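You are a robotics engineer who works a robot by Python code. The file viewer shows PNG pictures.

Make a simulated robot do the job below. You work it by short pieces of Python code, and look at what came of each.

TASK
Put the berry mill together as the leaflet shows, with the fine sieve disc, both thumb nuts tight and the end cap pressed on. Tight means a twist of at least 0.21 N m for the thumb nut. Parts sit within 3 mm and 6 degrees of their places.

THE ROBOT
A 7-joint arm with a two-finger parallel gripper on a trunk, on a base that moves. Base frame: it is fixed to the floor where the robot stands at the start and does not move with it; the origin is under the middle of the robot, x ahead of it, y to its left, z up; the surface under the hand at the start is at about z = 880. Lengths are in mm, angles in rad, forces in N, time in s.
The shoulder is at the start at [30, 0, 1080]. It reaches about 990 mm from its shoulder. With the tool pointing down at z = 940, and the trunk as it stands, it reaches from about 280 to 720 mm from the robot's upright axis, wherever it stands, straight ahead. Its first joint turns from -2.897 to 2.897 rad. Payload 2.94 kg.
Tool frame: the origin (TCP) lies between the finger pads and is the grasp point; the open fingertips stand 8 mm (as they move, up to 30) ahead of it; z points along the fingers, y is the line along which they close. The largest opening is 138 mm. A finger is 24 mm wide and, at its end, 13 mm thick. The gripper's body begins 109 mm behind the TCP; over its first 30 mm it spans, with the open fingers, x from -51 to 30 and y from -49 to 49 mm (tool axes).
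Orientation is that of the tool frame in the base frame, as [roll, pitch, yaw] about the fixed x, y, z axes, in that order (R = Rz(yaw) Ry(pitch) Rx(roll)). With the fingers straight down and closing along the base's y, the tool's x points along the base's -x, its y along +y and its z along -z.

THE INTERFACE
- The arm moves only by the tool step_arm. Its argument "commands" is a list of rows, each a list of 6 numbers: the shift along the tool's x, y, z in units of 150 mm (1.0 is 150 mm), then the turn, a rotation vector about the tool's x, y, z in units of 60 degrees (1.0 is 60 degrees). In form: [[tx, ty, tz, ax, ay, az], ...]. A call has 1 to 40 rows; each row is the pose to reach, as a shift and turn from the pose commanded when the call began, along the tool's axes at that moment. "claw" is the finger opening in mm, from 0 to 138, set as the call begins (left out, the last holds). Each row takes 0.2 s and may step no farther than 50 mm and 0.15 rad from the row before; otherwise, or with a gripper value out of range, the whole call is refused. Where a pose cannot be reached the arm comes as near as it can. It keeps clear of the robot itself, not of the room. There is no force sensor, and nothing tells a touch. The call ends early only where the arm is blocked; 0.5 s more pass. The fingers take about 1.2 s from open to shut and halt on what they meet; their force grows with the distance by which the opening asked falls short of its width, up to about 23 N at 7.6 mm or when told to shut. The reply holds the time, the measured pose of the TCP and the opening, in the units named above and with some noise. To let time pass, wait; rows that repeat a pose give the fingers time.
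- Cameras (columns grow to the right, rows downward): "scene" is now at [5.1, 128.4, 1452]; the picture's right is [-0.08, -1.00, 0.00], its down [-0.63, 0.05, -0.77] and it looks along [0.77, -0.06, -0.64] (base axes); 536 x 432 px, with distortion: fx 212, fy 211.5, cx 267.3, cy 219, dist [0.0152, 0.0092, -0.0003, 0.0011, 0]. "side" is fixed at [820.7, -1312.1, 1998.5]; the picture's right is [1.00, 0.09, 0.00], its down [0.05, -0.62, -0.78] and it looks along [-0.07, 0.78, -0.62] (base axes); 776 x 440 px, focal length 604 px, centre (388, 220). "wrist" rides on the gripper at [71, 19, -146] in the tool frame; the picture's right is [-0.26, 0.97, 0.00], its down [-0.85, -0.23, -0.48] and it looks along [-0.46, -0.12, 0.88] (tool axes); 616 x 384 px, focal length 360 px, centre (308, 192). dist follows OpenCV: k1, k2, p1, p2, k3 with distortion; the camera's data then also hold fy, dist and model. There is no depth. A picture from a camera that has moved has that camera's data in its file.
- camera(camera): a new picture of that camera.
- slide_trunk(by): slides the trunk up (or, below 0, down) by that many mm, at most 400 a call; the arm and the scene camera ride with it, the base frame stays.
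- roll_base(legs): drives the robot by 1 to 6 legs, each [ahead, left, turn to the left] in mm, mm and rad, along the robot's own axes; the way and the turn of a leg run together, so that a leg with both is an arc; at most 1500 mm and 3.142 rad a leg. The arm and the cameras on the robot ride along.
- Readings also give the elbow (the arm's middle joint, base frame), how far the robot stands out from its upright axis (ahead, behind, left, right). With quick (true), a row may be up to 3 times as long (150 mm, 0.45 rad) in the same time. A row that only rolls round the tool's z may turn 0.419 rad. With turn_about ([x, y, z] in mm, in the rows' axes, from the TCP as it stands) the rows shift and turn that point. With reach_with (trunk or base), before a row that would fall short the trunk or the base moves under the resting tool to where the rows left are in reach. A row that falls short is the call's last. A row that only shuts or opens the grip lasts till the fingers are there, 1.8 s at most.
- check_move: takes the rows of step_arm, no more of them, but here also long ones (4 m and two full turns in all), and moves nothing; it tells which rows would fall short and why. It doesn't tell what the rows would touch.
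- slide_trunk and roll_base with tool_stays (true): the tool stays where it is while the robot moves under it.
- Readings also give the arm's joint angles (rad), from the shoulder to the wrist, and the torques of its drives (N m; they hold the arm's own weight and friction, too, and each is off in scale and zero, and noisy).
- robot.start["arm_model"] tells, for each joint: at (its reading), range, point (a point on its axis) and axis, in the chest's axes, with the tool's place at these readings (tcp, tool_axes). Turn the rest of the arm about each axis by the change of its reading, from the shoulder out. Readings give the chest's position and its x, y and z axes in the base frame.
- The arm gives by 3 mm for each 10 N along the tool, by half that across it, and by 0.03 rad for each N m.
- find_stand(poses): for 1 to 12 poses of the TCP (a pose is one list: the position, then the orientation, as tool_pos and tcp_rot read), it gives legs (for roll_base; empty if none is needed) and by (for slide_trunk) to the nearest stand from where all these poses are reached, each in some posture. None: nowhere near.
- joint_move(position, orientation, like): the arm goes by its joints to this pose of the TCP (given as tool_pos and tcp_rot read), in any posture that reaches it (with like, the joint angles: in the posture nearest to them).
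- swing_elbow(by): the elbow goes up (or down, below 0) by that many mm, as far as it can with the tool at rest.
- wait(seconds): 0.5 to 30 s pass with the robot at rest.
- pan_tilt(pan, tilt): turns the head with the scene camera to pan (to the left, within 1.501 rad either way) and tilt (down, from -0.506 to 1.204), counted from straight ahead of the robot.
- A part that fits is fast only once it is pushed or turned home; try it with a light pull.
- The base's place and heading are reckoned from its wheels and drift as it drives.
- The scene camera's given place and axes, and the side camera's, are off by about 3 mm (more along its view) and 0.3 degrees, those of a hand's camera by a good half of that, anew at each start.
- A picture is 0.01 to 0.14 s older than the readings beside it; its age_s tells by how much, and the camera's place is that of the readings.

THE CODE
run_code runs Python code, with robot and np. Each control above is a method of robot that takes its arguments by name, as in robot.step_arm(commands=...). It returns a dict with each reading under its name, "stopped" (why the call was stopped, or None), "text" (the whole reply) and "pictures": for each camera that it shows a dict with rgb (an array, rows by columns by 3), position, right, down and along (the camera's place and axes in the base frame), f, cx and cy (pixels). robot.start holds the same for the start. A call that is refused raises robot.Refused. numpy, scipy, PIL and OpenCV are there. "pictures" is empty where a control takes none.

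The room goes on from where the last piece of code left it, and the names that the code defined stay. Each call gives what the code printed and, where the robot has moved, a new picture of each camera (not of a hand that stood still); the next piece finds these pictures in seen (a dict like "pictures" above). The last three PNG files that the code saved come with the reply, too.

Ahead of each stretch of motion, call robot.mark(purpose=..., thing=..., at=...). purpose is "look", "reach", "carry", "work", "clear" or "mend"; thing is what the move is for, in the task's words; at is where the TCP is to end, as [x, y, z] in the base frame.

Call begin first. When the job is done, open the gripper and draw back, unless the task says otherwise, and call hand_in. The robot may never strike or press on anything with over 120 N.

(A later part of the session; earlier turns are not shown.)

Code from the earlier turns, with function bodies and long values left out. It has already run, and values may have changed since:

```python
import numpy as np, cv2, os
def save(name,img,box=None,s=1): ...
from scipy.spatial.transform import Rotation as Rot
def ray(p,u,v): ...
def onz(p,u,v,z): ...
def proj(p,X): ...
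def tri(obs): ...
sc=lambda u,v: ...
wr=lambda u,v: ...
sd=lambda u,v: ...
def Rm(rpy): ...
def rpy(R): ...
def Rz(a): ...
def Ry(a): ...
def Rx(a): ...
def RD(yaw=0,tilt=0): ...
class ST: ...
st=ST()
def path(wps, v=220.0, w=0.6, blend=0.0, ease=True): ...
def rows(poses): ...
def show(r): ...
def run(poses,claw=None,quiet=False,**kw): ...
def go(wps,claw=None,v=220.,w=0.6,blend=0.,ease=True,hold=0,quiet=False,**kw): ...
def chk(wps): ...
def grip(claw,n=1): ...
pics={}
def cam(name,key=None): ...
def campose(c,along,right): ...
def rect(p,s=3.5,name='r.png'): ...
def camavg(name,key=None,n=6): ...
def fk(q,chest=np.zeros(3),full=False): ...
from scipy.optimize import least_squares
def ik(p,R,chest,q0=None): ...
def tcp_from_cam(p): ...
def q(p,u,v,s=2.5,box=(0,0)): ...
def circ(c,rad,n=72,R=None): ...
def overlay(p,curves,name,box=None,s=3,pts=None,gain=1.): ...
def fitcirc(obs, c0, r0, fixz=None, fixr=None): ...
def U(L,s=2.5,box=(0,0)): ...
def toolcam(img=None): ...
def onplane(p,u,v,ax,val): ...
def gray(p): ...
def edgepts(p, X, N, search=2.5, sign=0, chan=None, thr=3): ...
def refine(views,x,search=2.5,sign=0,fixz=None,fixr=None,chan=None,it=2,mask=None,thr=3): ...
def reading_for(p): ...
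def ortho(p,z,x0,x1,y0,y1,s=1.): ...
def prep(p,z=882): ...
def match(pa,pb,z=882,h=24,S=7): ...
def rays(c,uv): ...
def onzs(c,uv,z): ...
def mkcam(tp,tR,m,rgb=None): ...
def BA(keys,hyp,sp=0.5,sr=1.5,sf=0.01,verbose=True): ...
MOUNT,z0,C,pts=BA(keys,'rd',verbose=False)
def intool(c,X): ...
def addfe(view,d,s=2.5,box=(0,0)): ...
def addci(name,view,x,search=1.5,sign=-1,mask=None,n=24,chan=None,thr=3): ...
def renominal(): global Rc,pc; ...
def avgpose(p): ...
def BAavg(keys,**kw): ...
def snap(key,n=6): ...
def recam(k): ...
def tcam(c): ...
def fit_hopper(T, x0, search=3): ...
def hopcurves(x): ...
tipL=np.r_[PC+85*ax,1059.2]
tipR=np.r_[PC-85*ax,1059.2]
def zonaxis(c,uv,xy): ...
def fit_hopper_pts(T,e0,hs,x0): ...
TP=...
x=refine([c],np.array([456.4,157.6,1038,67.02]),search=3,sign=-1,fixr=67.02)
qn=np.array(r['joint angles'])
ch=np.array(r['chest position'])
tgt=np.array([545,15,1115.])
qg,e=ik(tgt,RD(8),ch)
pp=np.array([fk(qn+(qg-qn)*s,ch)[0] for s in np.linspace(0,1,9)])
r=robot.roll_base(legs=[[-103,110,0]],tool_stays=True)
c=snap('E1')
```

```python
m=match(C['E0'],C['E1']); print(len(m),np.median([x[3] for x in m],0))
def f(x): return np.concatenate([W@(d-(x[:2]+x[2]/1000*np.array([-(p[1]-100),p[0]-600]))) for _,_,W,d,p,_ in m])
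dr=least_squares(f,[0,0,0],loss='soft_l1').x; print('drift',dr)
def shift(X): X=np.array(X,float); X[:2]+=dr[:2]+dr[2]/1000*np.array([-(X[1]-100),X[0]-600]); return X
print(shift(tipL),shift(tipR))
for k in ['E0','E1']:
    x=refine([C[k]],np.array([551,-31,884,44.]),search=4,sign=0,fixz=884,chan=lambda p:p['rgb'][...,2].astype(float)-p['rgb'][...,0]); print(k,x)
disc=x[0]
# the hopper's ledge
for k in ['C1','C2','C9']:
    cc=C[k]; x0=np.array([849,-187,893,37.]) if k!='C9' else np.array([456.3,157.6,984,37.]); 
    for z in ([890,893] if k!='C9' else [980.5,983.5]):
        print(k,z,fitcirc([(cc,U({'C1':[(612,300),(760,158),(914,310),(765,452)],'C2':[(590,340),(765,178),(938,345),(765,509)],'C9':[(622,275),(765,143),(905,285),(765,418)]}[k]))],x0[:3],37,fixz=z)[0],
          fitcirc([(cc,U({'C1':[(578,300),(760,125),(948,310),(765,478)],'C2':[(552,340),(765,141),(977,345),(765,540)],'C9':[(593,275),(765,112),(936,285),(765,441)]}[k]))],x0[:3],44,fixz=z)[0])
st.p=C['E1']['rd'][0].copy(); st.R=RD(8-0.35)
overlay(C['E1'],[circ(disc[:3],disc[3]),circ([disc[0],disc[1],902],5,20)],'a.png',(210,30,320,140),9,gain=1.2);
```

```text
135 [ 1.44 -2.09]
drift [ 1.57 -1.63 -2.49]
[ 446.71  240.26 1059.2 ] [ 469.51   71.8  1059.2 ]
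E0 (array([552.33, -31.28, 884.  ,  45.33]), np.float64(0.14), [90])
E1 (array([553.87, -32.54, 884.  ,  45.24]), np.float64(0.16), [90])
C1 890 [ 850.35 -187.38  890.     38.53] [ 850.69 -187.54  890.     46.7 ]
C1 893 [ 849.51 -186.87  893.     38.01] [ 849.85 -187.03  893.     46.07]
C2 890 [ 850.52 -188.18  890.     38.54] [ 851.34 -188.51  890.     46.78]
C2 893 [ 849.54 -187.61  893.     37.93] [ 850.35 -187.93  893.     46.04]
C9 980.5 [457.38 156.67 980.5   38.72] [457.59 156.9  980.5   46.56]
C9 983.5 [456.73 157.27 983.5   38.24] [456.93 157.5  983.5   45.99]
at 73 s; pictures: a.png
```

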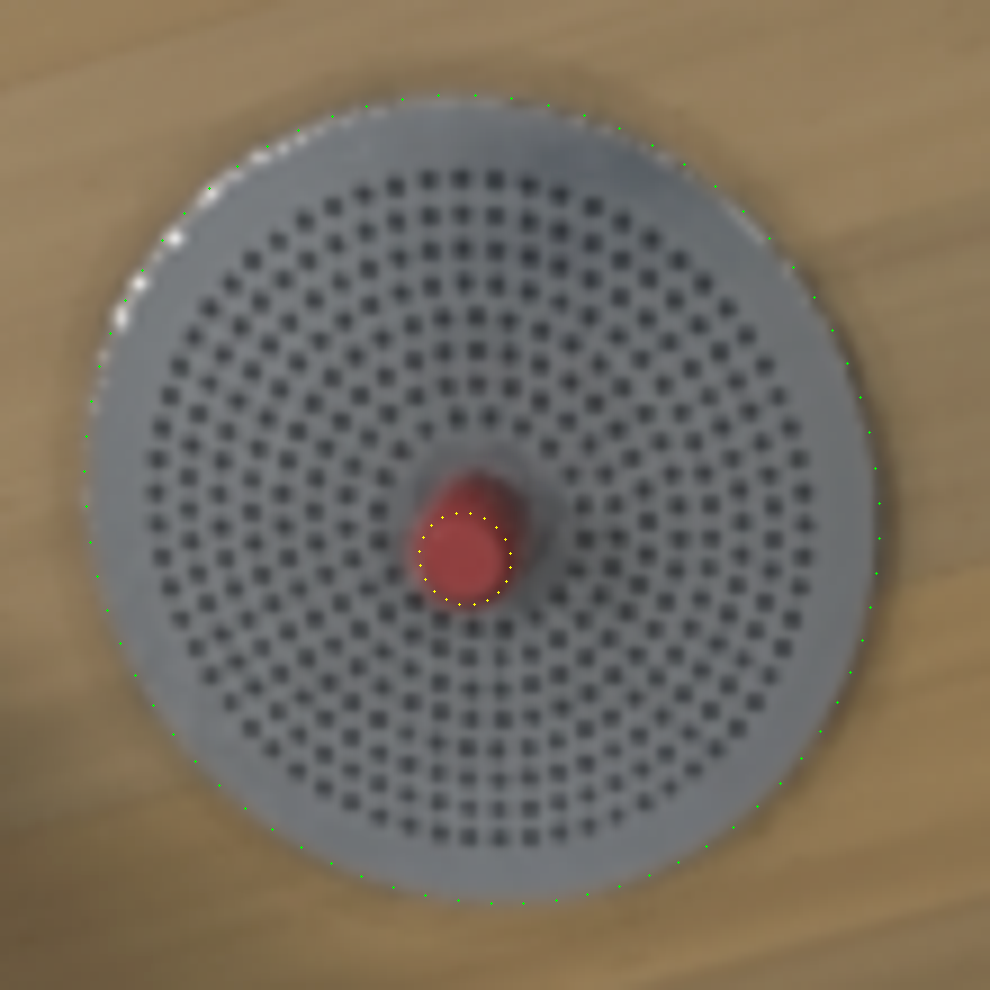

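```python
tipL,tipR=shift(tipL),shift(tipR); PC=(tipL+tipR)[:2]/2; PA=np.degrees(np.arctan2(*(tipL-tipR)[1::-1])); print(PC,PA)
r=go([([553,-25,1030],RD(8)),([553.9,-32.5,948],RD(8))],claw=36,v=[170,130],blend=0.2)
c=snap('E2')
bl=lambda p:p['rgb'][...,2].astype(float)-p['rgb'][...,0]
x=refine([c],np.array([553.9,-32.5,884.5,45.]),search=4,sign=-1,fixz=884.5,chan=bl); print(x,intool(c,x[0][:3]))
print(refine([c],x[0],search=2,sign=-1,fixr=45,chan=bl))
overlay(c,[circ(x[0][:3],x[0][3]),circ([x[0][0],x[0][1],904],5,20)],'a.png',(190,0,430,260),4.5,gain=1.2);
```

```text
[458.11 156.03] 97.70729898619844
t 75.5 pos [554.5 -31.8 946.8] err [ 0.6  0.7 -1.2] rerr(deg) [-0.18 -0.2  -0.29] w 35.8 stopped None
   q [0.159, 0.642, -0.096, 1.925, 0.105, 0.578, -0.464] tq [-0.69, -16.42, -1.75, -3.89, 0.08, -0.01, 0.31] chest [75.2, 80.2, 1225.0]
E2 avg [553.68 -32.1  946.88] avg-cmd [-0.22  0.4  -1.12] [-0.12 -0.2  -0.32]
(array([553.47, -31.74, 884.5 ,  45.2 ]), np.float64(0.11), [68]) [ 0.35  0.54 62.37]
(array([553.17, -31.68, 885.43,  45.  ]), np.float64(0.11), [68])
at 75 s; pictures: scene, wrist, side, a.png
```

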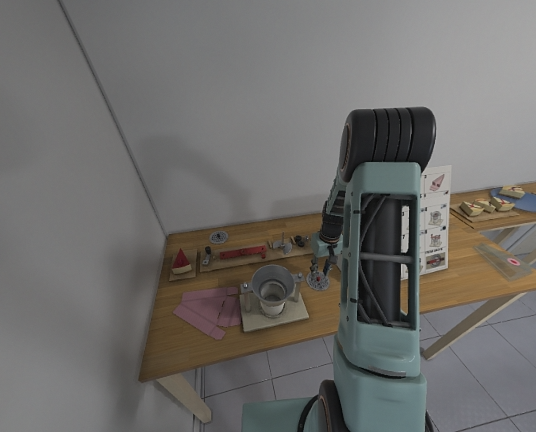

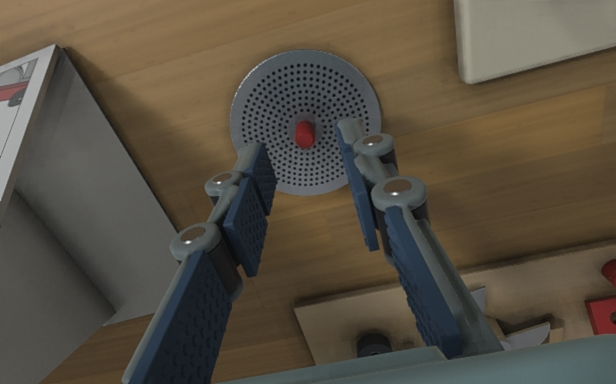

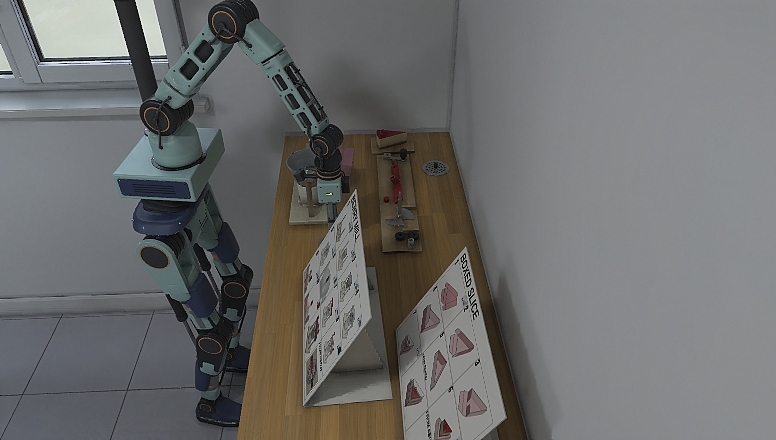

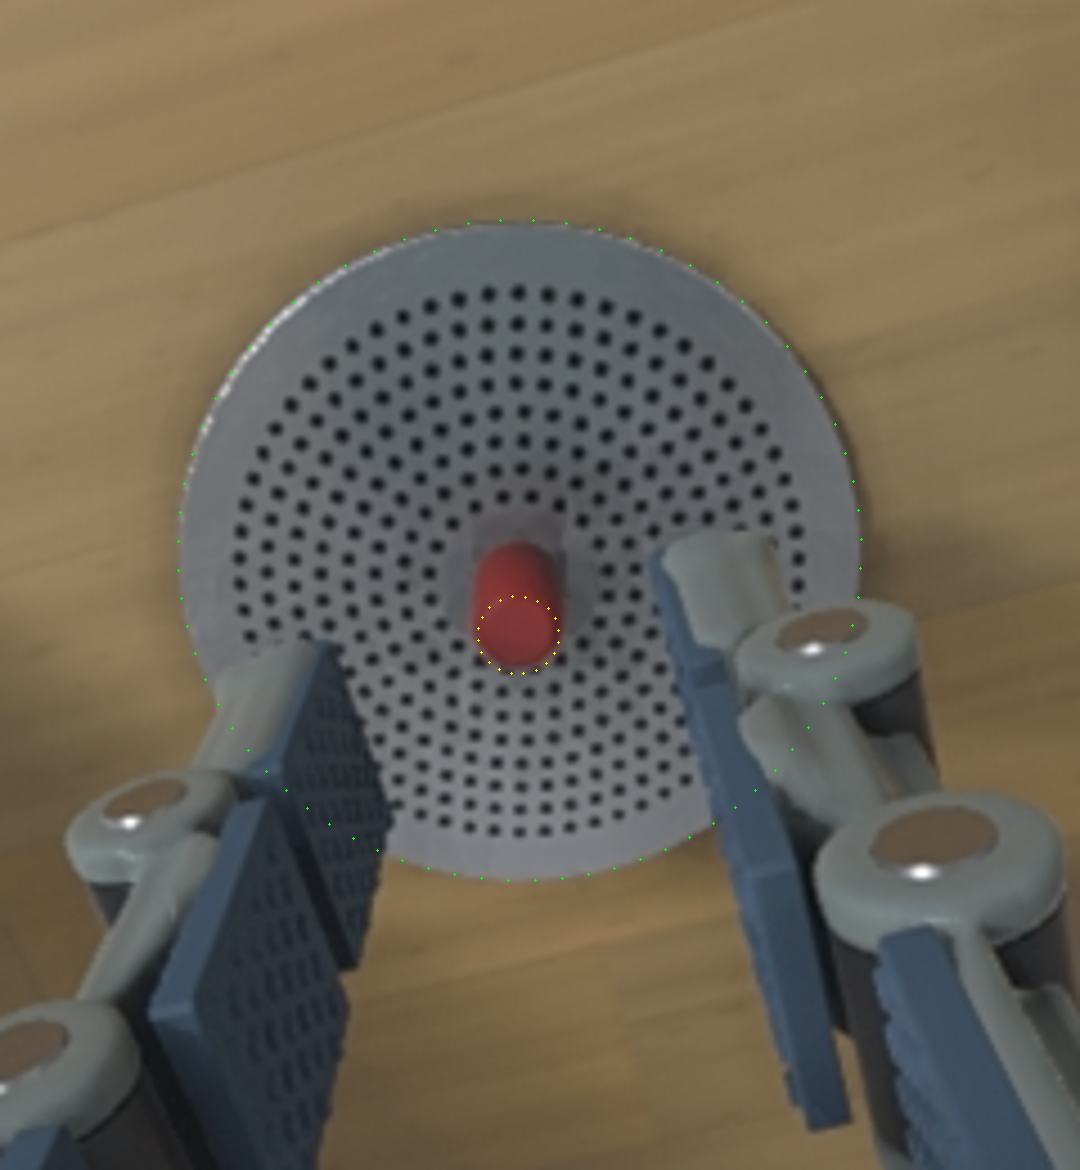

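```python
T=tcam(c); b=(190,0)
print(onplane(T,*U([(335,647)],4.5,b)[0],0,12),onplane(T,*U([(392,820)],4.5,b)[0],0,-12),onplane(T,*U([(651,556)],4.5,b)[0],0,12),onplane(T,*U([(283,765)],4.5,b)[0],0,12),onplane(T,*U([(358,968)],4.5,b)[0],0,-12))
def rebase(dp=(0,0,0),dr=(0,0,0)):
    st.p=st.p+np.array(dp,float); st.R=Rot.from_rotvec(np.radians(dr)).as_matrix()@st.R
rebase((0,0,-0.4),(-0.12,-0.1,-0.25))
r=go([([553.4,-32.0,919],RD(8))],v=80)
c=snap('E3'); x=refine([c],x[0],search=3,sign=-1,fixr=45,chan=bl); print(x,intool(c,x[0][:3]))
r=grip(0)
c=snap('E4'); x=refine([c],x[0],search=3,sign=-1,fixr=45,chan=bl); print(x,intool(c,x[0][:3]))
overlay(c,[circ(x[0][:3],x[0][3])],'a.png',(190,0,430,260),4.5,gain=1.2);
```

```text
[ 12.   -16.68  20.95] [-12.   -18.24  26.  ] [12.   18.7  23.57] [ 12.   -18.45  -8.45] [-12.   -19.24  -6.5 ]
t 76.5 pos [553.9 -34.3 920.1] err [ 0.5 -2.3  1.1] rerr(deg) [-0.03 -0.06  0.17] w 35.8 stopped None
   q [0.173, 0.702, -0.084, 1.923, 0.108, 0.518, -0.48] tq [-0.93, -17.36, -1.68, -3.26, 0.08, -0.09, 0.32] chest [75.0, 80.3, 1225.0]
E3 avg [552.91 -34.75 919.6 ] avg-cmd [-0.49 -2.75  0.6 ] [-0.06 -0.1   0.18]
(array([553.85, -32.71, 885.73,  45.  ]), np.float64(0.18), [69]) [-1.16  1.92 33.86]
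t 77.3 pos [554.  -34.3 920.1] err [ 0.6 -2.3  1.1] rerr(deg) [-0.12  0.21  0.23] w 11.7 stopped None
   q [0.171, 0.703, -0.086, 1.918, 0.106, 0.527, -0.478] tq [-0.59, -16.68, -1.7, -3.84, 0.06, 0.0, 0.3] chest [75.1, 80.2, 1225.0]
E4 avg [553.24 -34.06 920.3 ] avg-cmd [-0.16 -2.06  1.3 ] [-0.05  0.14  0.2 ]
(array([554.38, -33.61, 886.66,  45.  ]), np.float64(0.25), [67]) [-1.27  0.3  33.64]
at 77 s; pictures: scene, wrist, side, a.png
```

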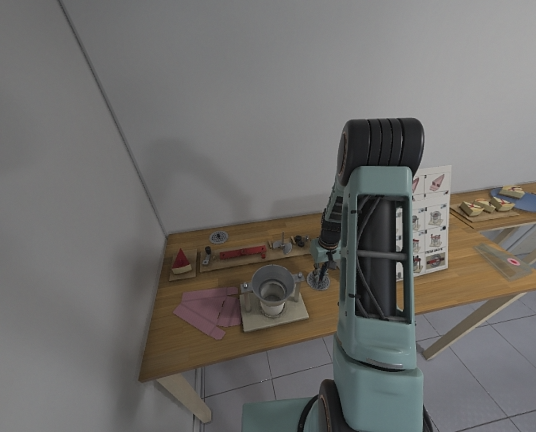

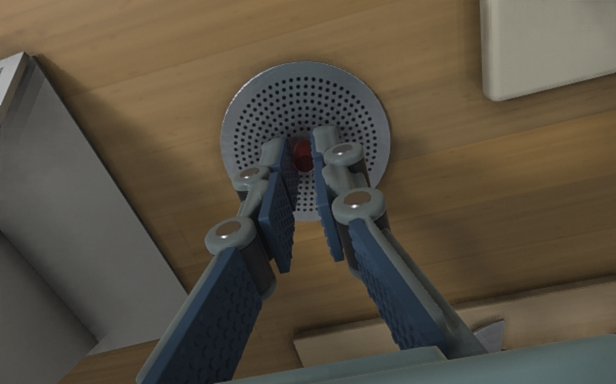

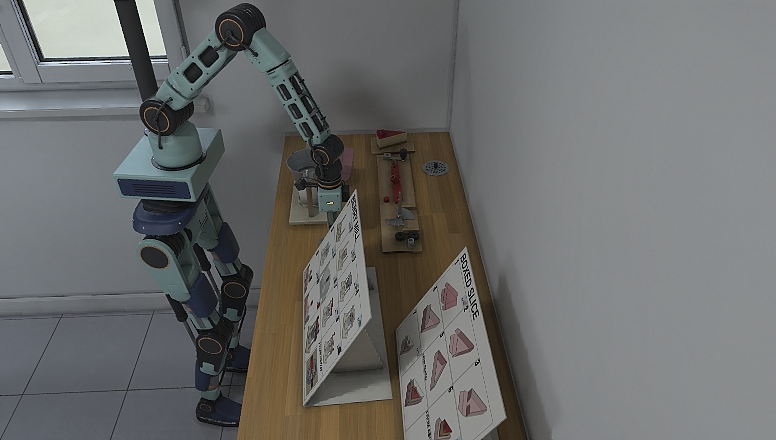

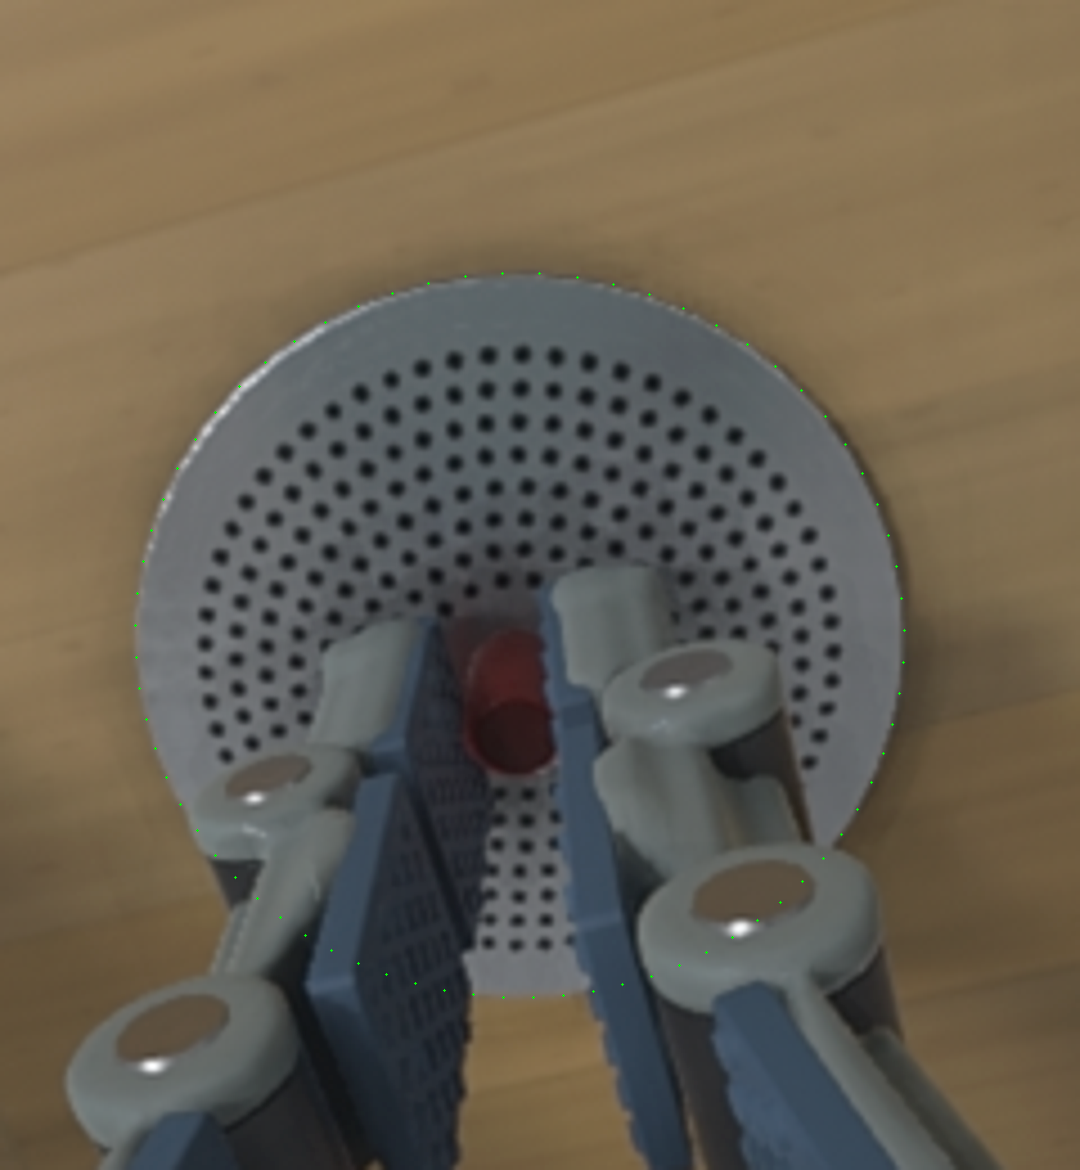

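```python
robot.mark(purpose='carry',thing='fine sieve disc',at=[458,156,1022])
def fit_disc(T,x0,rad=45,search=3,chan=None,sign=-1,mask=None):
    x=np.array(x0,float)
    for it in range(3):
        R=Rot.from_rotvec([x[3],x[4],0]).as_matrix(); X=circ(x[:3],rad,120,R); e0=edgepts(T,X,(X-x[:3])/rad,search if it==0 else 1.5,sign,None if chan is None else chan(T))
        e0=np.array([a for a in e0 if mask is None or mask(a)])
        def f(x):
            R=Rot.from_rotvec([x[3],x[4],0]).as_matrix(); d=rays(T,e0)@R; o=(T['position']-x[:3])@R
            return np.r_[np.linalg.norm((o+d*(-o[2]/d[:,2])[:,None])[:,:2],axis=1)-rad,x[3:5]*3]
        s=least_squares(f,x,loss='cauchy',f_scale=0.15); x=s.x
    print('disc',x[:3],np.degrees(x[3:]),len(e0),np.median(abs(s.fun)).round(3)); return x
r=go([([553.4,-32,945],RD(8))],v=70)
c=snap('E5'); xd=fit_disc(tcam(c),[-1.27,0.3,33.6,0,0],chan=bl,mask=lambda a:a[1]<170)
if abs(xd[2]-33.6)<2 and r['width']>9:
    r=go([([550,-25,1040],RD(8)),([540,0,1115],RD(8)),([495,85,1122],RD(8)),([457,156.5,1112],RD(8))],v=170,blend=0.25)
    c=snap('E6')
    x=refine([c],np.array([PC[0],PC[1],1038.2,67.02]),search=4,sign=-1,fixr=67.02); print(x)
    overlay(c,[circ(x[0][:3],67.02),circ(tipL,2.8,16),circ(tipR,2.8,16)],'a.png',None,2.5,gain=1.2)
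```

```text
t 78.6 pos [552.5 -32.1 946.9] err [-0.9 -0.1  1.9] rerr(deg) [-0.12  0.21  0.23] w 11.7 stopped None
   q [0.164, 0.644, -0.093, 1.923, 0.098, 0.581, -0.469] tq [-0.68, -16.26, -1.83, -4.18, 0.09, -0.07, 0.29] chest [75.0, 80.3, 1225.0]
E5 avg [552.37 -32.45 947.41] avg-cmd [-1.03 -0.45  2.41] [-0.04  0.17  0.22]
disc [-1.38  0.18 33.89] [-0.83  0.28] 71 0.055
t 81.4 pos [ 456.6  158.3 1112.7] err [-0.4  1.8  0.7] rerr(deg) [-0.24  0.2   0.23] w 11.7 stopped None
   q [-0.19, 0.094, 0.033, 2.161, -0.005, 0.89, 0.077] tq [-0.01, -9.78, -1.09, -5.27, 0.16, -0.1, 0.27] chest [75.0, 80.3, 1225.0]
E6 avg [ 456.56  157.09 1113.24] avg-cmd [-0.44  0.59  1.24] [-0.15  0.18  0.21]
(array([ 457.34,  158.1 , 1037.87,   67.02]), np.float64(0.95), [30])
at 81 s; pictures: scene, wrist, side, a.png
```

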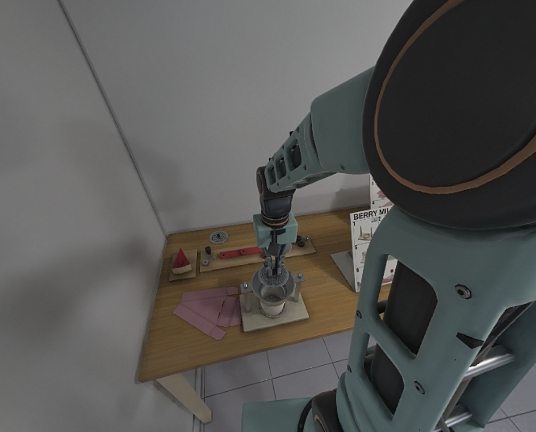

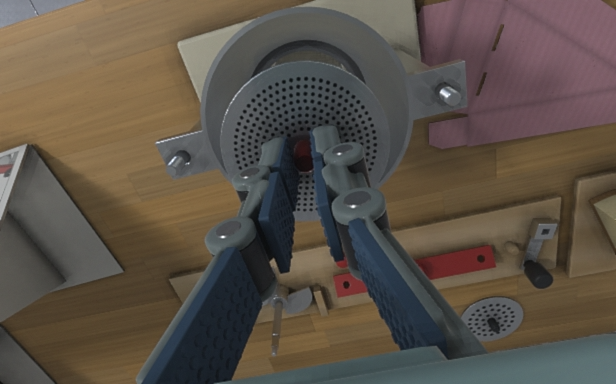

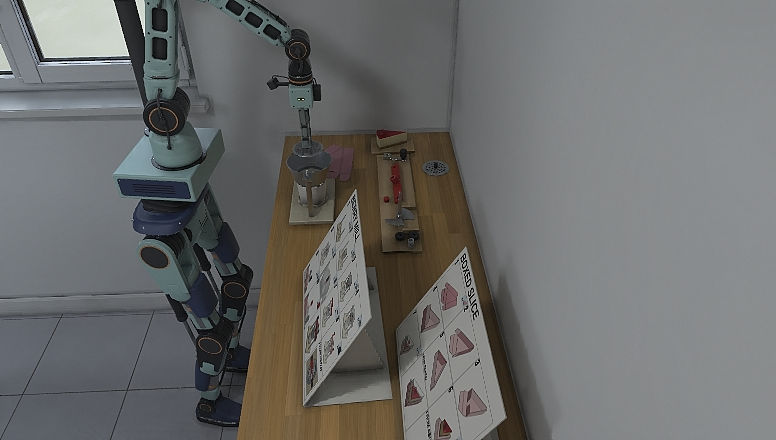

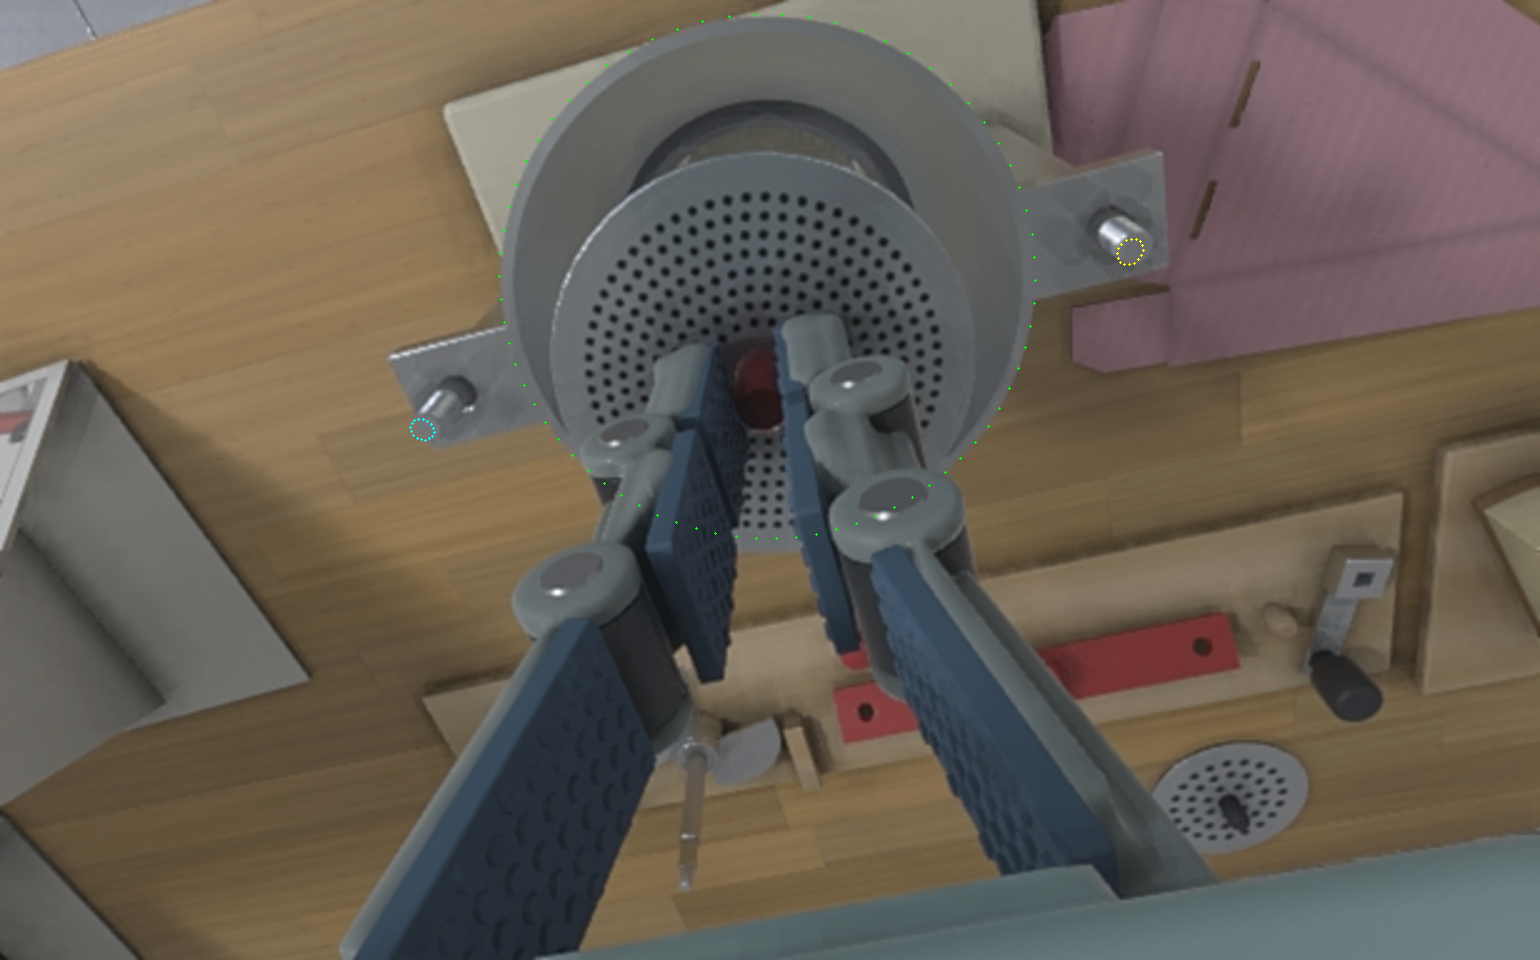

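```python
def mill(c,guess=None,search=3,show_=None,mask=None):
    g=np.r_[PC if guess is None else guess,1038.2,67.02]
    x=refine([c],g,search=search,sign=0,fixz=1038.2,fixr=67.02,mask=mask,it=1)[0]
    x,e,n=refine([c],x,search=1.2,sign=0,fixz=1038.2,fixr=67.02,mask=mask); print('mill rim',x[:2],e,n); return x[:2]
g=mill(c,[457.5,157.5],2); print(onz(c,*U([(1136,249)])[0],1059.2),onz(c,*U([(428,427)])[0],1059.2))
rebase((0,0,1.0),(-0.1,0.15,0.2))
r=go([([g[0]-1.2,g[1]-0.5,1033],RD(8))],v=100)
c=snap('E7'); tp,tR=c['rd']; g=mill(c,g,3)
xd=fit_disc(tcam(c),xd,chan=None,sign=0,mask=lambda a:a[1]<170); dw=tp+tR@xd[:3]; print('disc world',dw,'off',g-dw[:2])
overlay(c,[circ(np.r_[g,1038.2],67.02),circ(dw,45),circ(np.r_[g,985],46)],'a.png',None,2.5,gain=1.2);
```

```text
mill rim [457.84 158.02] 0.24 [48]
[ 446.31  241.58 1059.2 ] [ 469.06   73.46 1059.2 ]
t 82.9 pos [ 456.7  156.6 1030.7] err [ 0.06 -0.92 -2.3 ] rerr(deg) [-0.12  0.21  0.23] w 11.7 stopped None
   q [-0.192, 0.257, 0.033, 2.246, -0.014, 0.642, 0.087] tq [-0.63, -11.19, -1.17, -4.06, 0.05, -0.08, 0.29] chest [75.2, 80.3, 1225.0]
E7 avg [ 456.28  156.03 1030.83] avg-cmd [-0.36 -1.48 -2.17] [-0.09  0.16  0.17]
mill rim [457.77 157.33] 0.23 [26]
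disc [-1.42  0.2  34.3 ] [ 0.65 -1.62] 70 0.049
disc world [457.56 156.37 996.53] off [0.22 0.95]
at 83 s; pictures: scene, wrist, side, a.png
```

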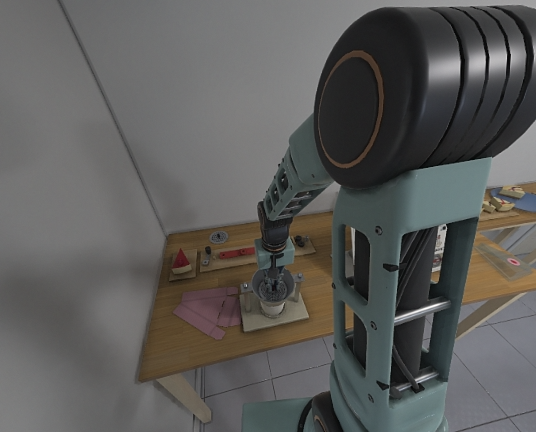

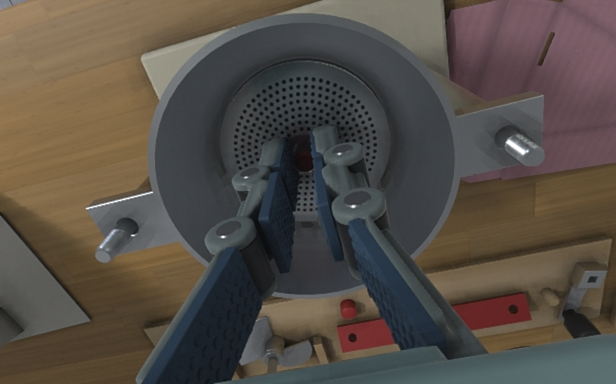

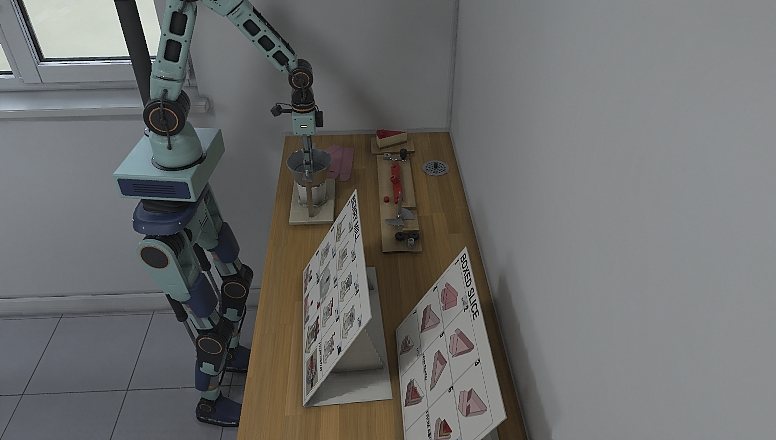

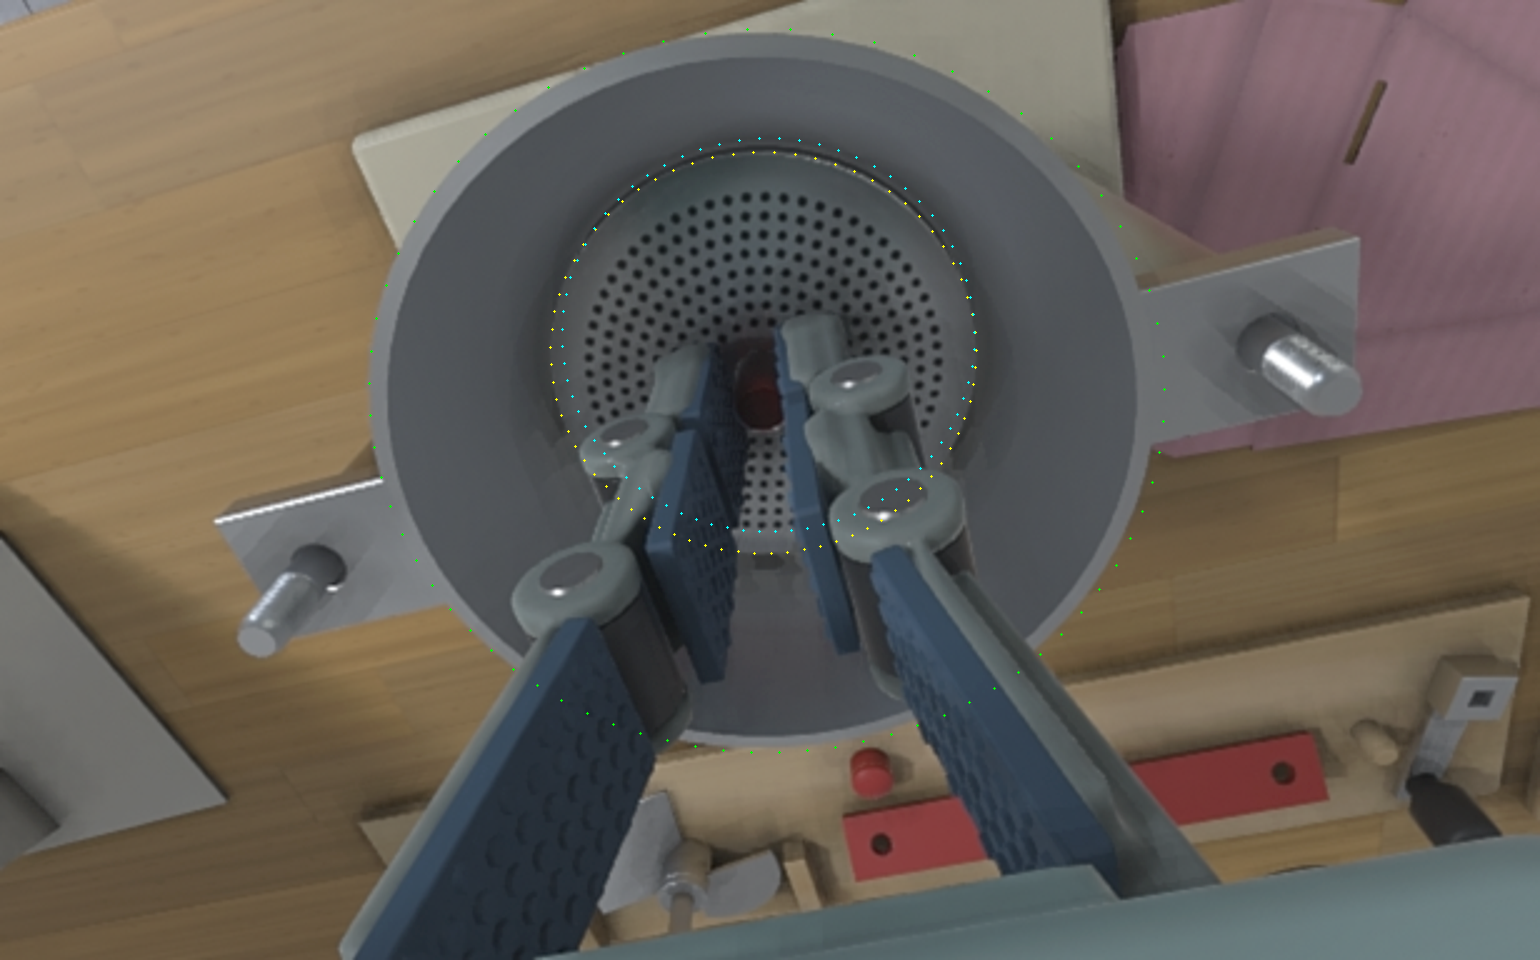

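```python
def studs(c,uvR,uvL):
    s=least_squares(lambda z:np.linalg.norm(onz(c,*uvR,z[0])-onz(c,*uvL,z[0]))-170,[1059.]); a,b=onz(c,*uvR,s.x[0]),onz(c,*uvL,s.x[0])
    print('studs',a,b,'mid',(a+b)/2,'angle',np.degrees(np.arctan2(*(b-a)[1::-1])).round(2)); return a,b
studs(c,*U([(259,638),(1335,392)])); studs(C['E6'],*U([(428,427),(1136,249)])); studs(C['C8'],*U([(436,850),(1256,65)]))
x,e=fitcirc([(c,U([(371,390),(760,32),(1152,400),(770,748),(470,150),(1050,150),(1120,530),(1050,630),(480,635)]))],[457,157,1038],67,fixr=67.02); print(x,e)
def coledge(p):
    f=p['rgb'].astype(float); return f[...,2]-f[...,0]
x=refine([c],x,search=1.5,sign=-1,fixr=67.02,chan=coledge); print(x)
overlay(c,[circ(x[0][:3],67.02,120),circ(dw,45)],'a.png',None,2.5,gain=1.2);
```

```text
studs [ 469.44   71.6  1057.65] [ 446.37  240.03 1057.65] mid [ 457.91  155.82 1057.65] angle 97.8
studs [ 469.23   73.27 1058.8 ] [ 446.42  241.73 1058.8 ] mid [ 457.82  157.5  1058.8 ] angle 97.71
studs [ 467.62   73.64 1059.89] [ 444.1   242.   1059.89] mid [ 455.86  157.82 1059.89] angle 97.95
[ 458.3   156.31 1035.67   67.02] 0.28587121082736666
(array([ 458.13,  156.41, 1036.48,   67.02]), np.float64(0.1), [64])
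at 83 s; pictures: a.png
```

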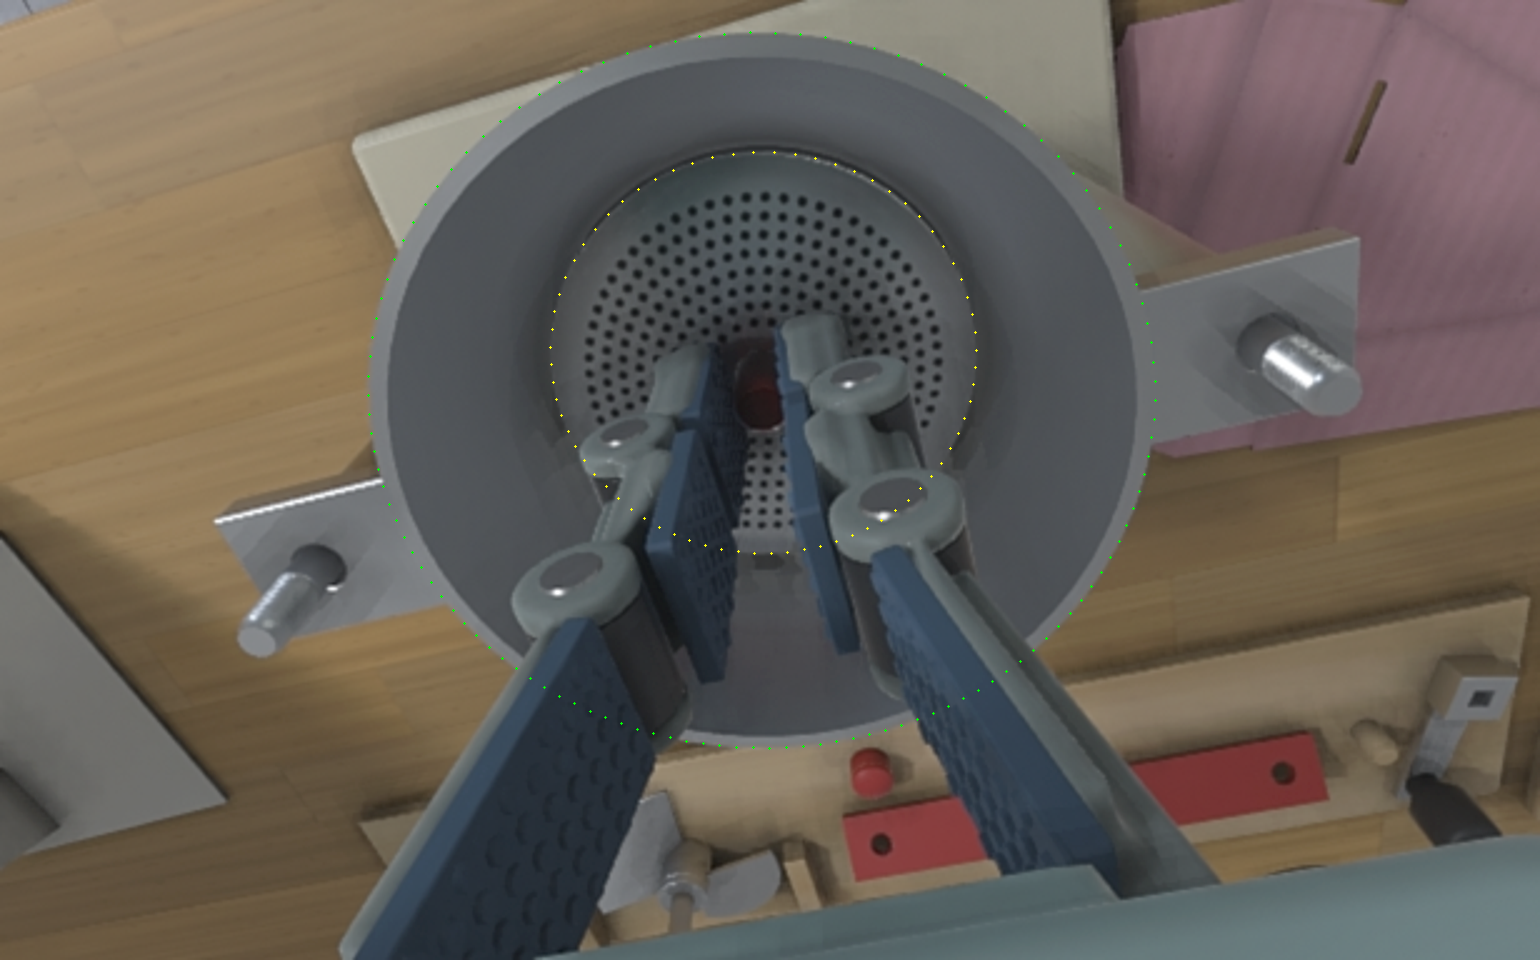

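```python
def rim(c,g,search=3,mask=None):
    x=refine([c],np.r_[g,67.02],search=search,sign=-1,fixr=67.02,chan=coledge,mask=mask,it=1)[0]
    x,e,n=refine([c],x,search=1.5,sign=-1,fixr=67.02,chan=coledge,mask=mask); print('rim',x[:3],e,n); return x[:3]
t=st.p+[0.55,0.05,-10.6]
r=go([(t,None)],v=25)
c=snap('E8'); tp,tR=c['rd']; g=rim(c,[458,157,1037.5],4)
xd=fit_disc(tcam(c),xd,chan=None,sign=0,mask=lambda a:a[1]<170); dw=tp+tR@xd[:3]; print('disc world',dw,'off',g-dw)
overlay(c,[circ(g,67.02),circ(dw,45)],'a.png',None,2.5,gain=1.2);
```

```text
t 84.1 pos [ 457.1  157.7 1021.4] err [-0.09  0.13 -1.  ] rerr(deg) [-0.12  0.21  0.17] w 11.7 stopped None
   q [-0.192, 0.284, 0.031, 2.25, -0.016, 0.611, 0.087] tq [-1.12, -11.37, -1.36, -4.21, -0.01, -0.01, 0.31] chest [75.1, 80.3, 1225.0]
E8 avg [ 457.3   156.83 1021.89] avg-cmd [ 0.11 -0.73 -0.51] [-0.09  0.2   0.17]
rim [ 458.59  157.34 1038.24] 0.09 [65]
disc [-0.85 -0.16 32.07] [0.92 4.81] 62 0.144
disc world [458.05 156.75 989.82] off [ 0.54  0.59 48.42]
at 84 s; pictures: scene, wrist, side, a.png
```

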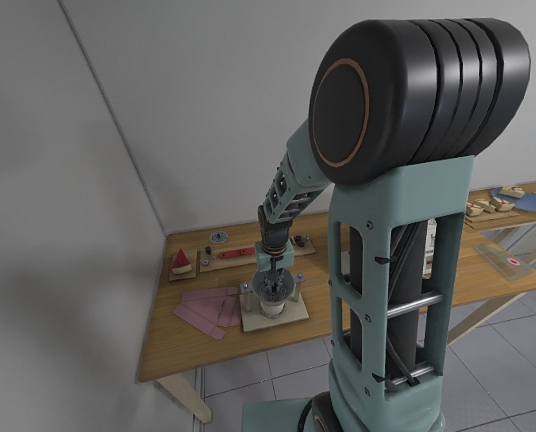

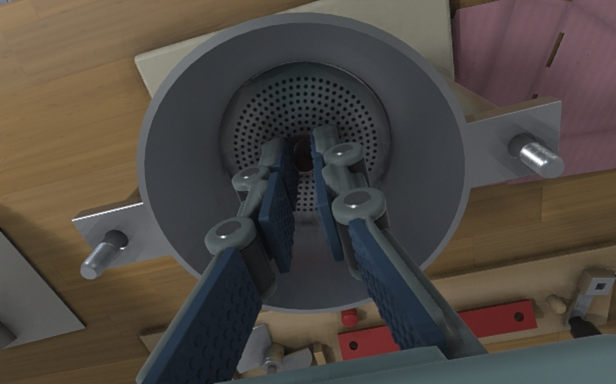

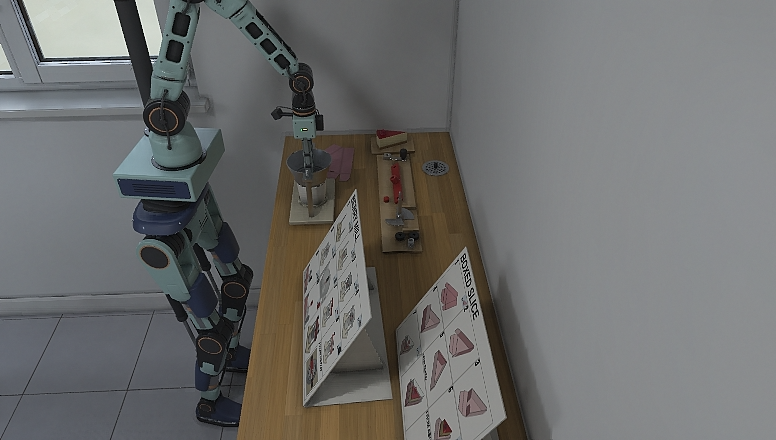

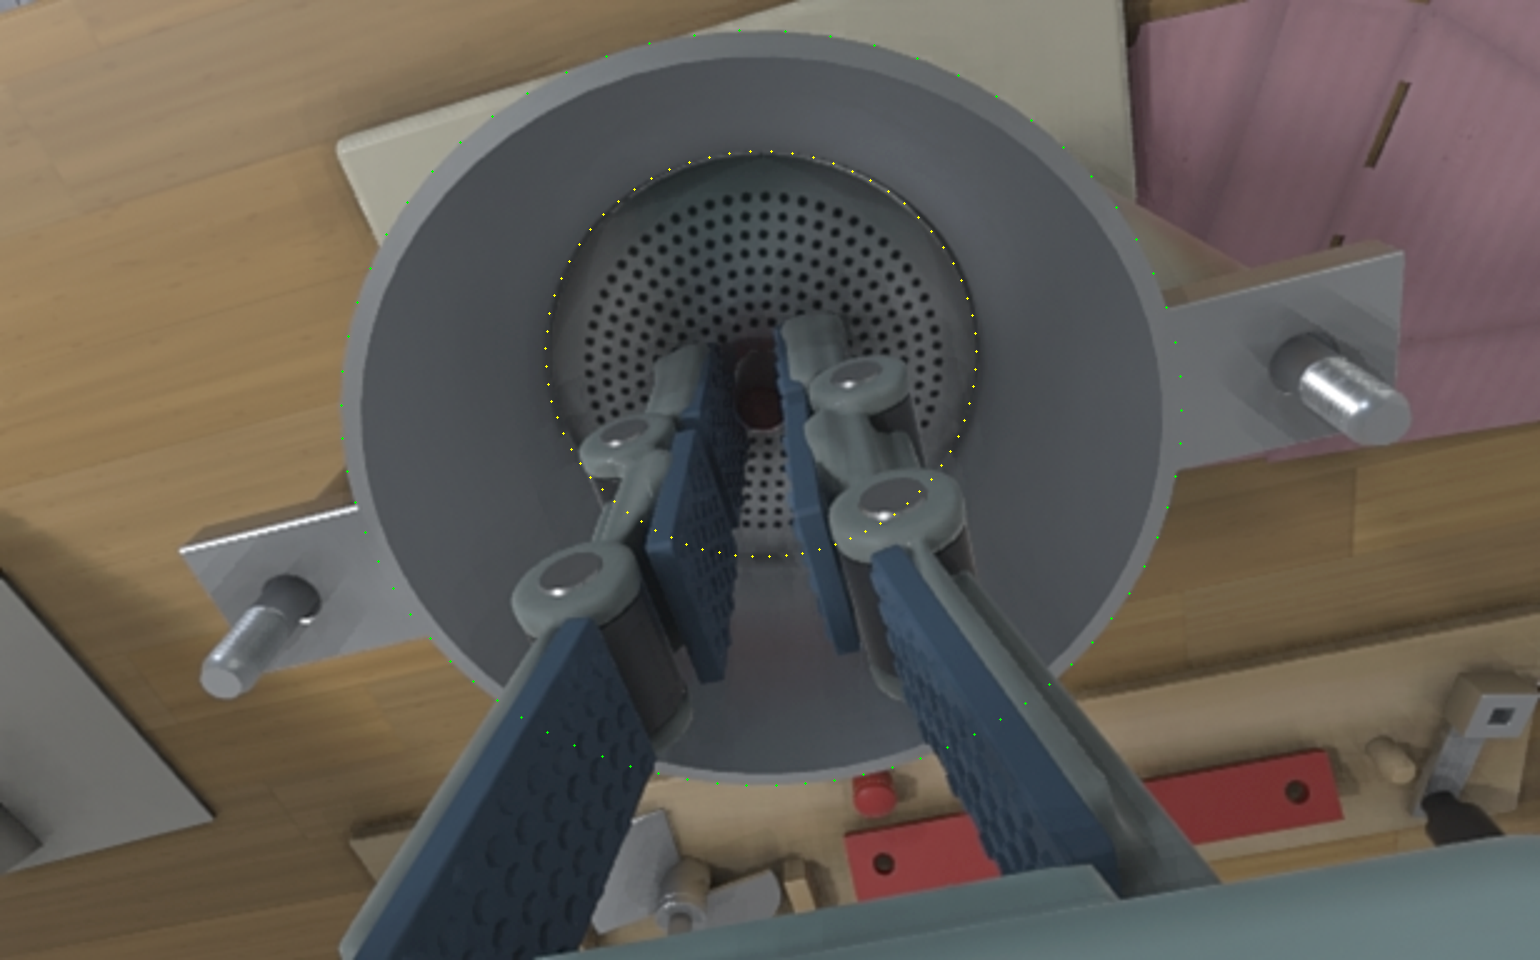

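```python
r=go([(st.p+[0.3,0.3,-2.0],None)],v=15)
c=snap('E9'); g=rim(c,g,3); print('tool z below rim',g[2]-c['rd'][0][2])
robot.mark(purpose='clear',thing='fine sieve disc',at=[458,157,1100])
r=grip(34)
c=snap('E10'); g=rim(c,g,3)
r=go([([457.5,157.5,1095],RD(8))],v=150)
c=snap('E11'); g=rim(c,g,3)
overlay(c,[circ(g,67.02),circ(g-[0,0,51],45),circ(g-[0,0,32],5,20)],'a.png',(150,0,460,260),4.5,gain=1.3);
```

```text
t 84.5 pos [ 457.2  157.7 1021.4] err [-0.29 -0.17  1.  ] rerr(deg) [-0.12  0.21  0.23] w 11.7 stopped None
   q [-0.194, 0.284, 0.031, 2.25, -0.016, 0.611, 0.087] tq [-0.63, -10.74, -1.17, -3.63, 0.09, -0.03, 0.28] chest [74.8, 80.2, 1225.1]
E9 avg [ 457.36  156.85 1021.87] avg-cmd [-0.13 -1.01  1.47] [-0.08  0.17  0.2 ]
rim [ 458.53  157.41 1038.24] 0.08 [65]
tool z below rim 16.37098072671381
t 85.3 pos [ 457.1  156.4 1019.4] err [-0.39 -1.47 -1.  ] rerr(deg) [-0.12  0.21  0.23] w 34.1 stopped None
   q [-0.194, 0.288, 0.031, 2.251, -0.016, 0.607, 0.089] tq [-0.53, -12.09, -1.17, -3.92, 0.09, -0.07, 0.3] chest [75.1, 80.3, 1225.0]
E10 avg [ 456.92  155.78 1019.98] avg-cmd [-0.57 -2.08 -0.42] [-0.13  0.17  0.2 ]
rim [ 458.26  156.09 1037.86] 0.09 [67]
t 86.5 pos [ 457.6  155.6 1094.3] err [ 0.1 -1.9 -0.7] rerr(deg) [-0.11  0.1   0.23] w 34.1 stopped None
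   q [-0.185, 0.129, 0.035, 2.183, -0.007, 0.831, 0.075] tq [-0.53, -9.88, -1.22, -5.15, 0.06, 0.03, 0.29] chest [75.0, 80.3, 1225.0]
E11 avg [ 457.15  155.51 1094.46] avg-cmd [-0.35 -1.99 -0.54] [-0.01  0.12  0.15]
rim [ 458.1   157.49 1037.56] 0.11 [59]
at 87 s; pictures: scene, wrist, side, a.png
```

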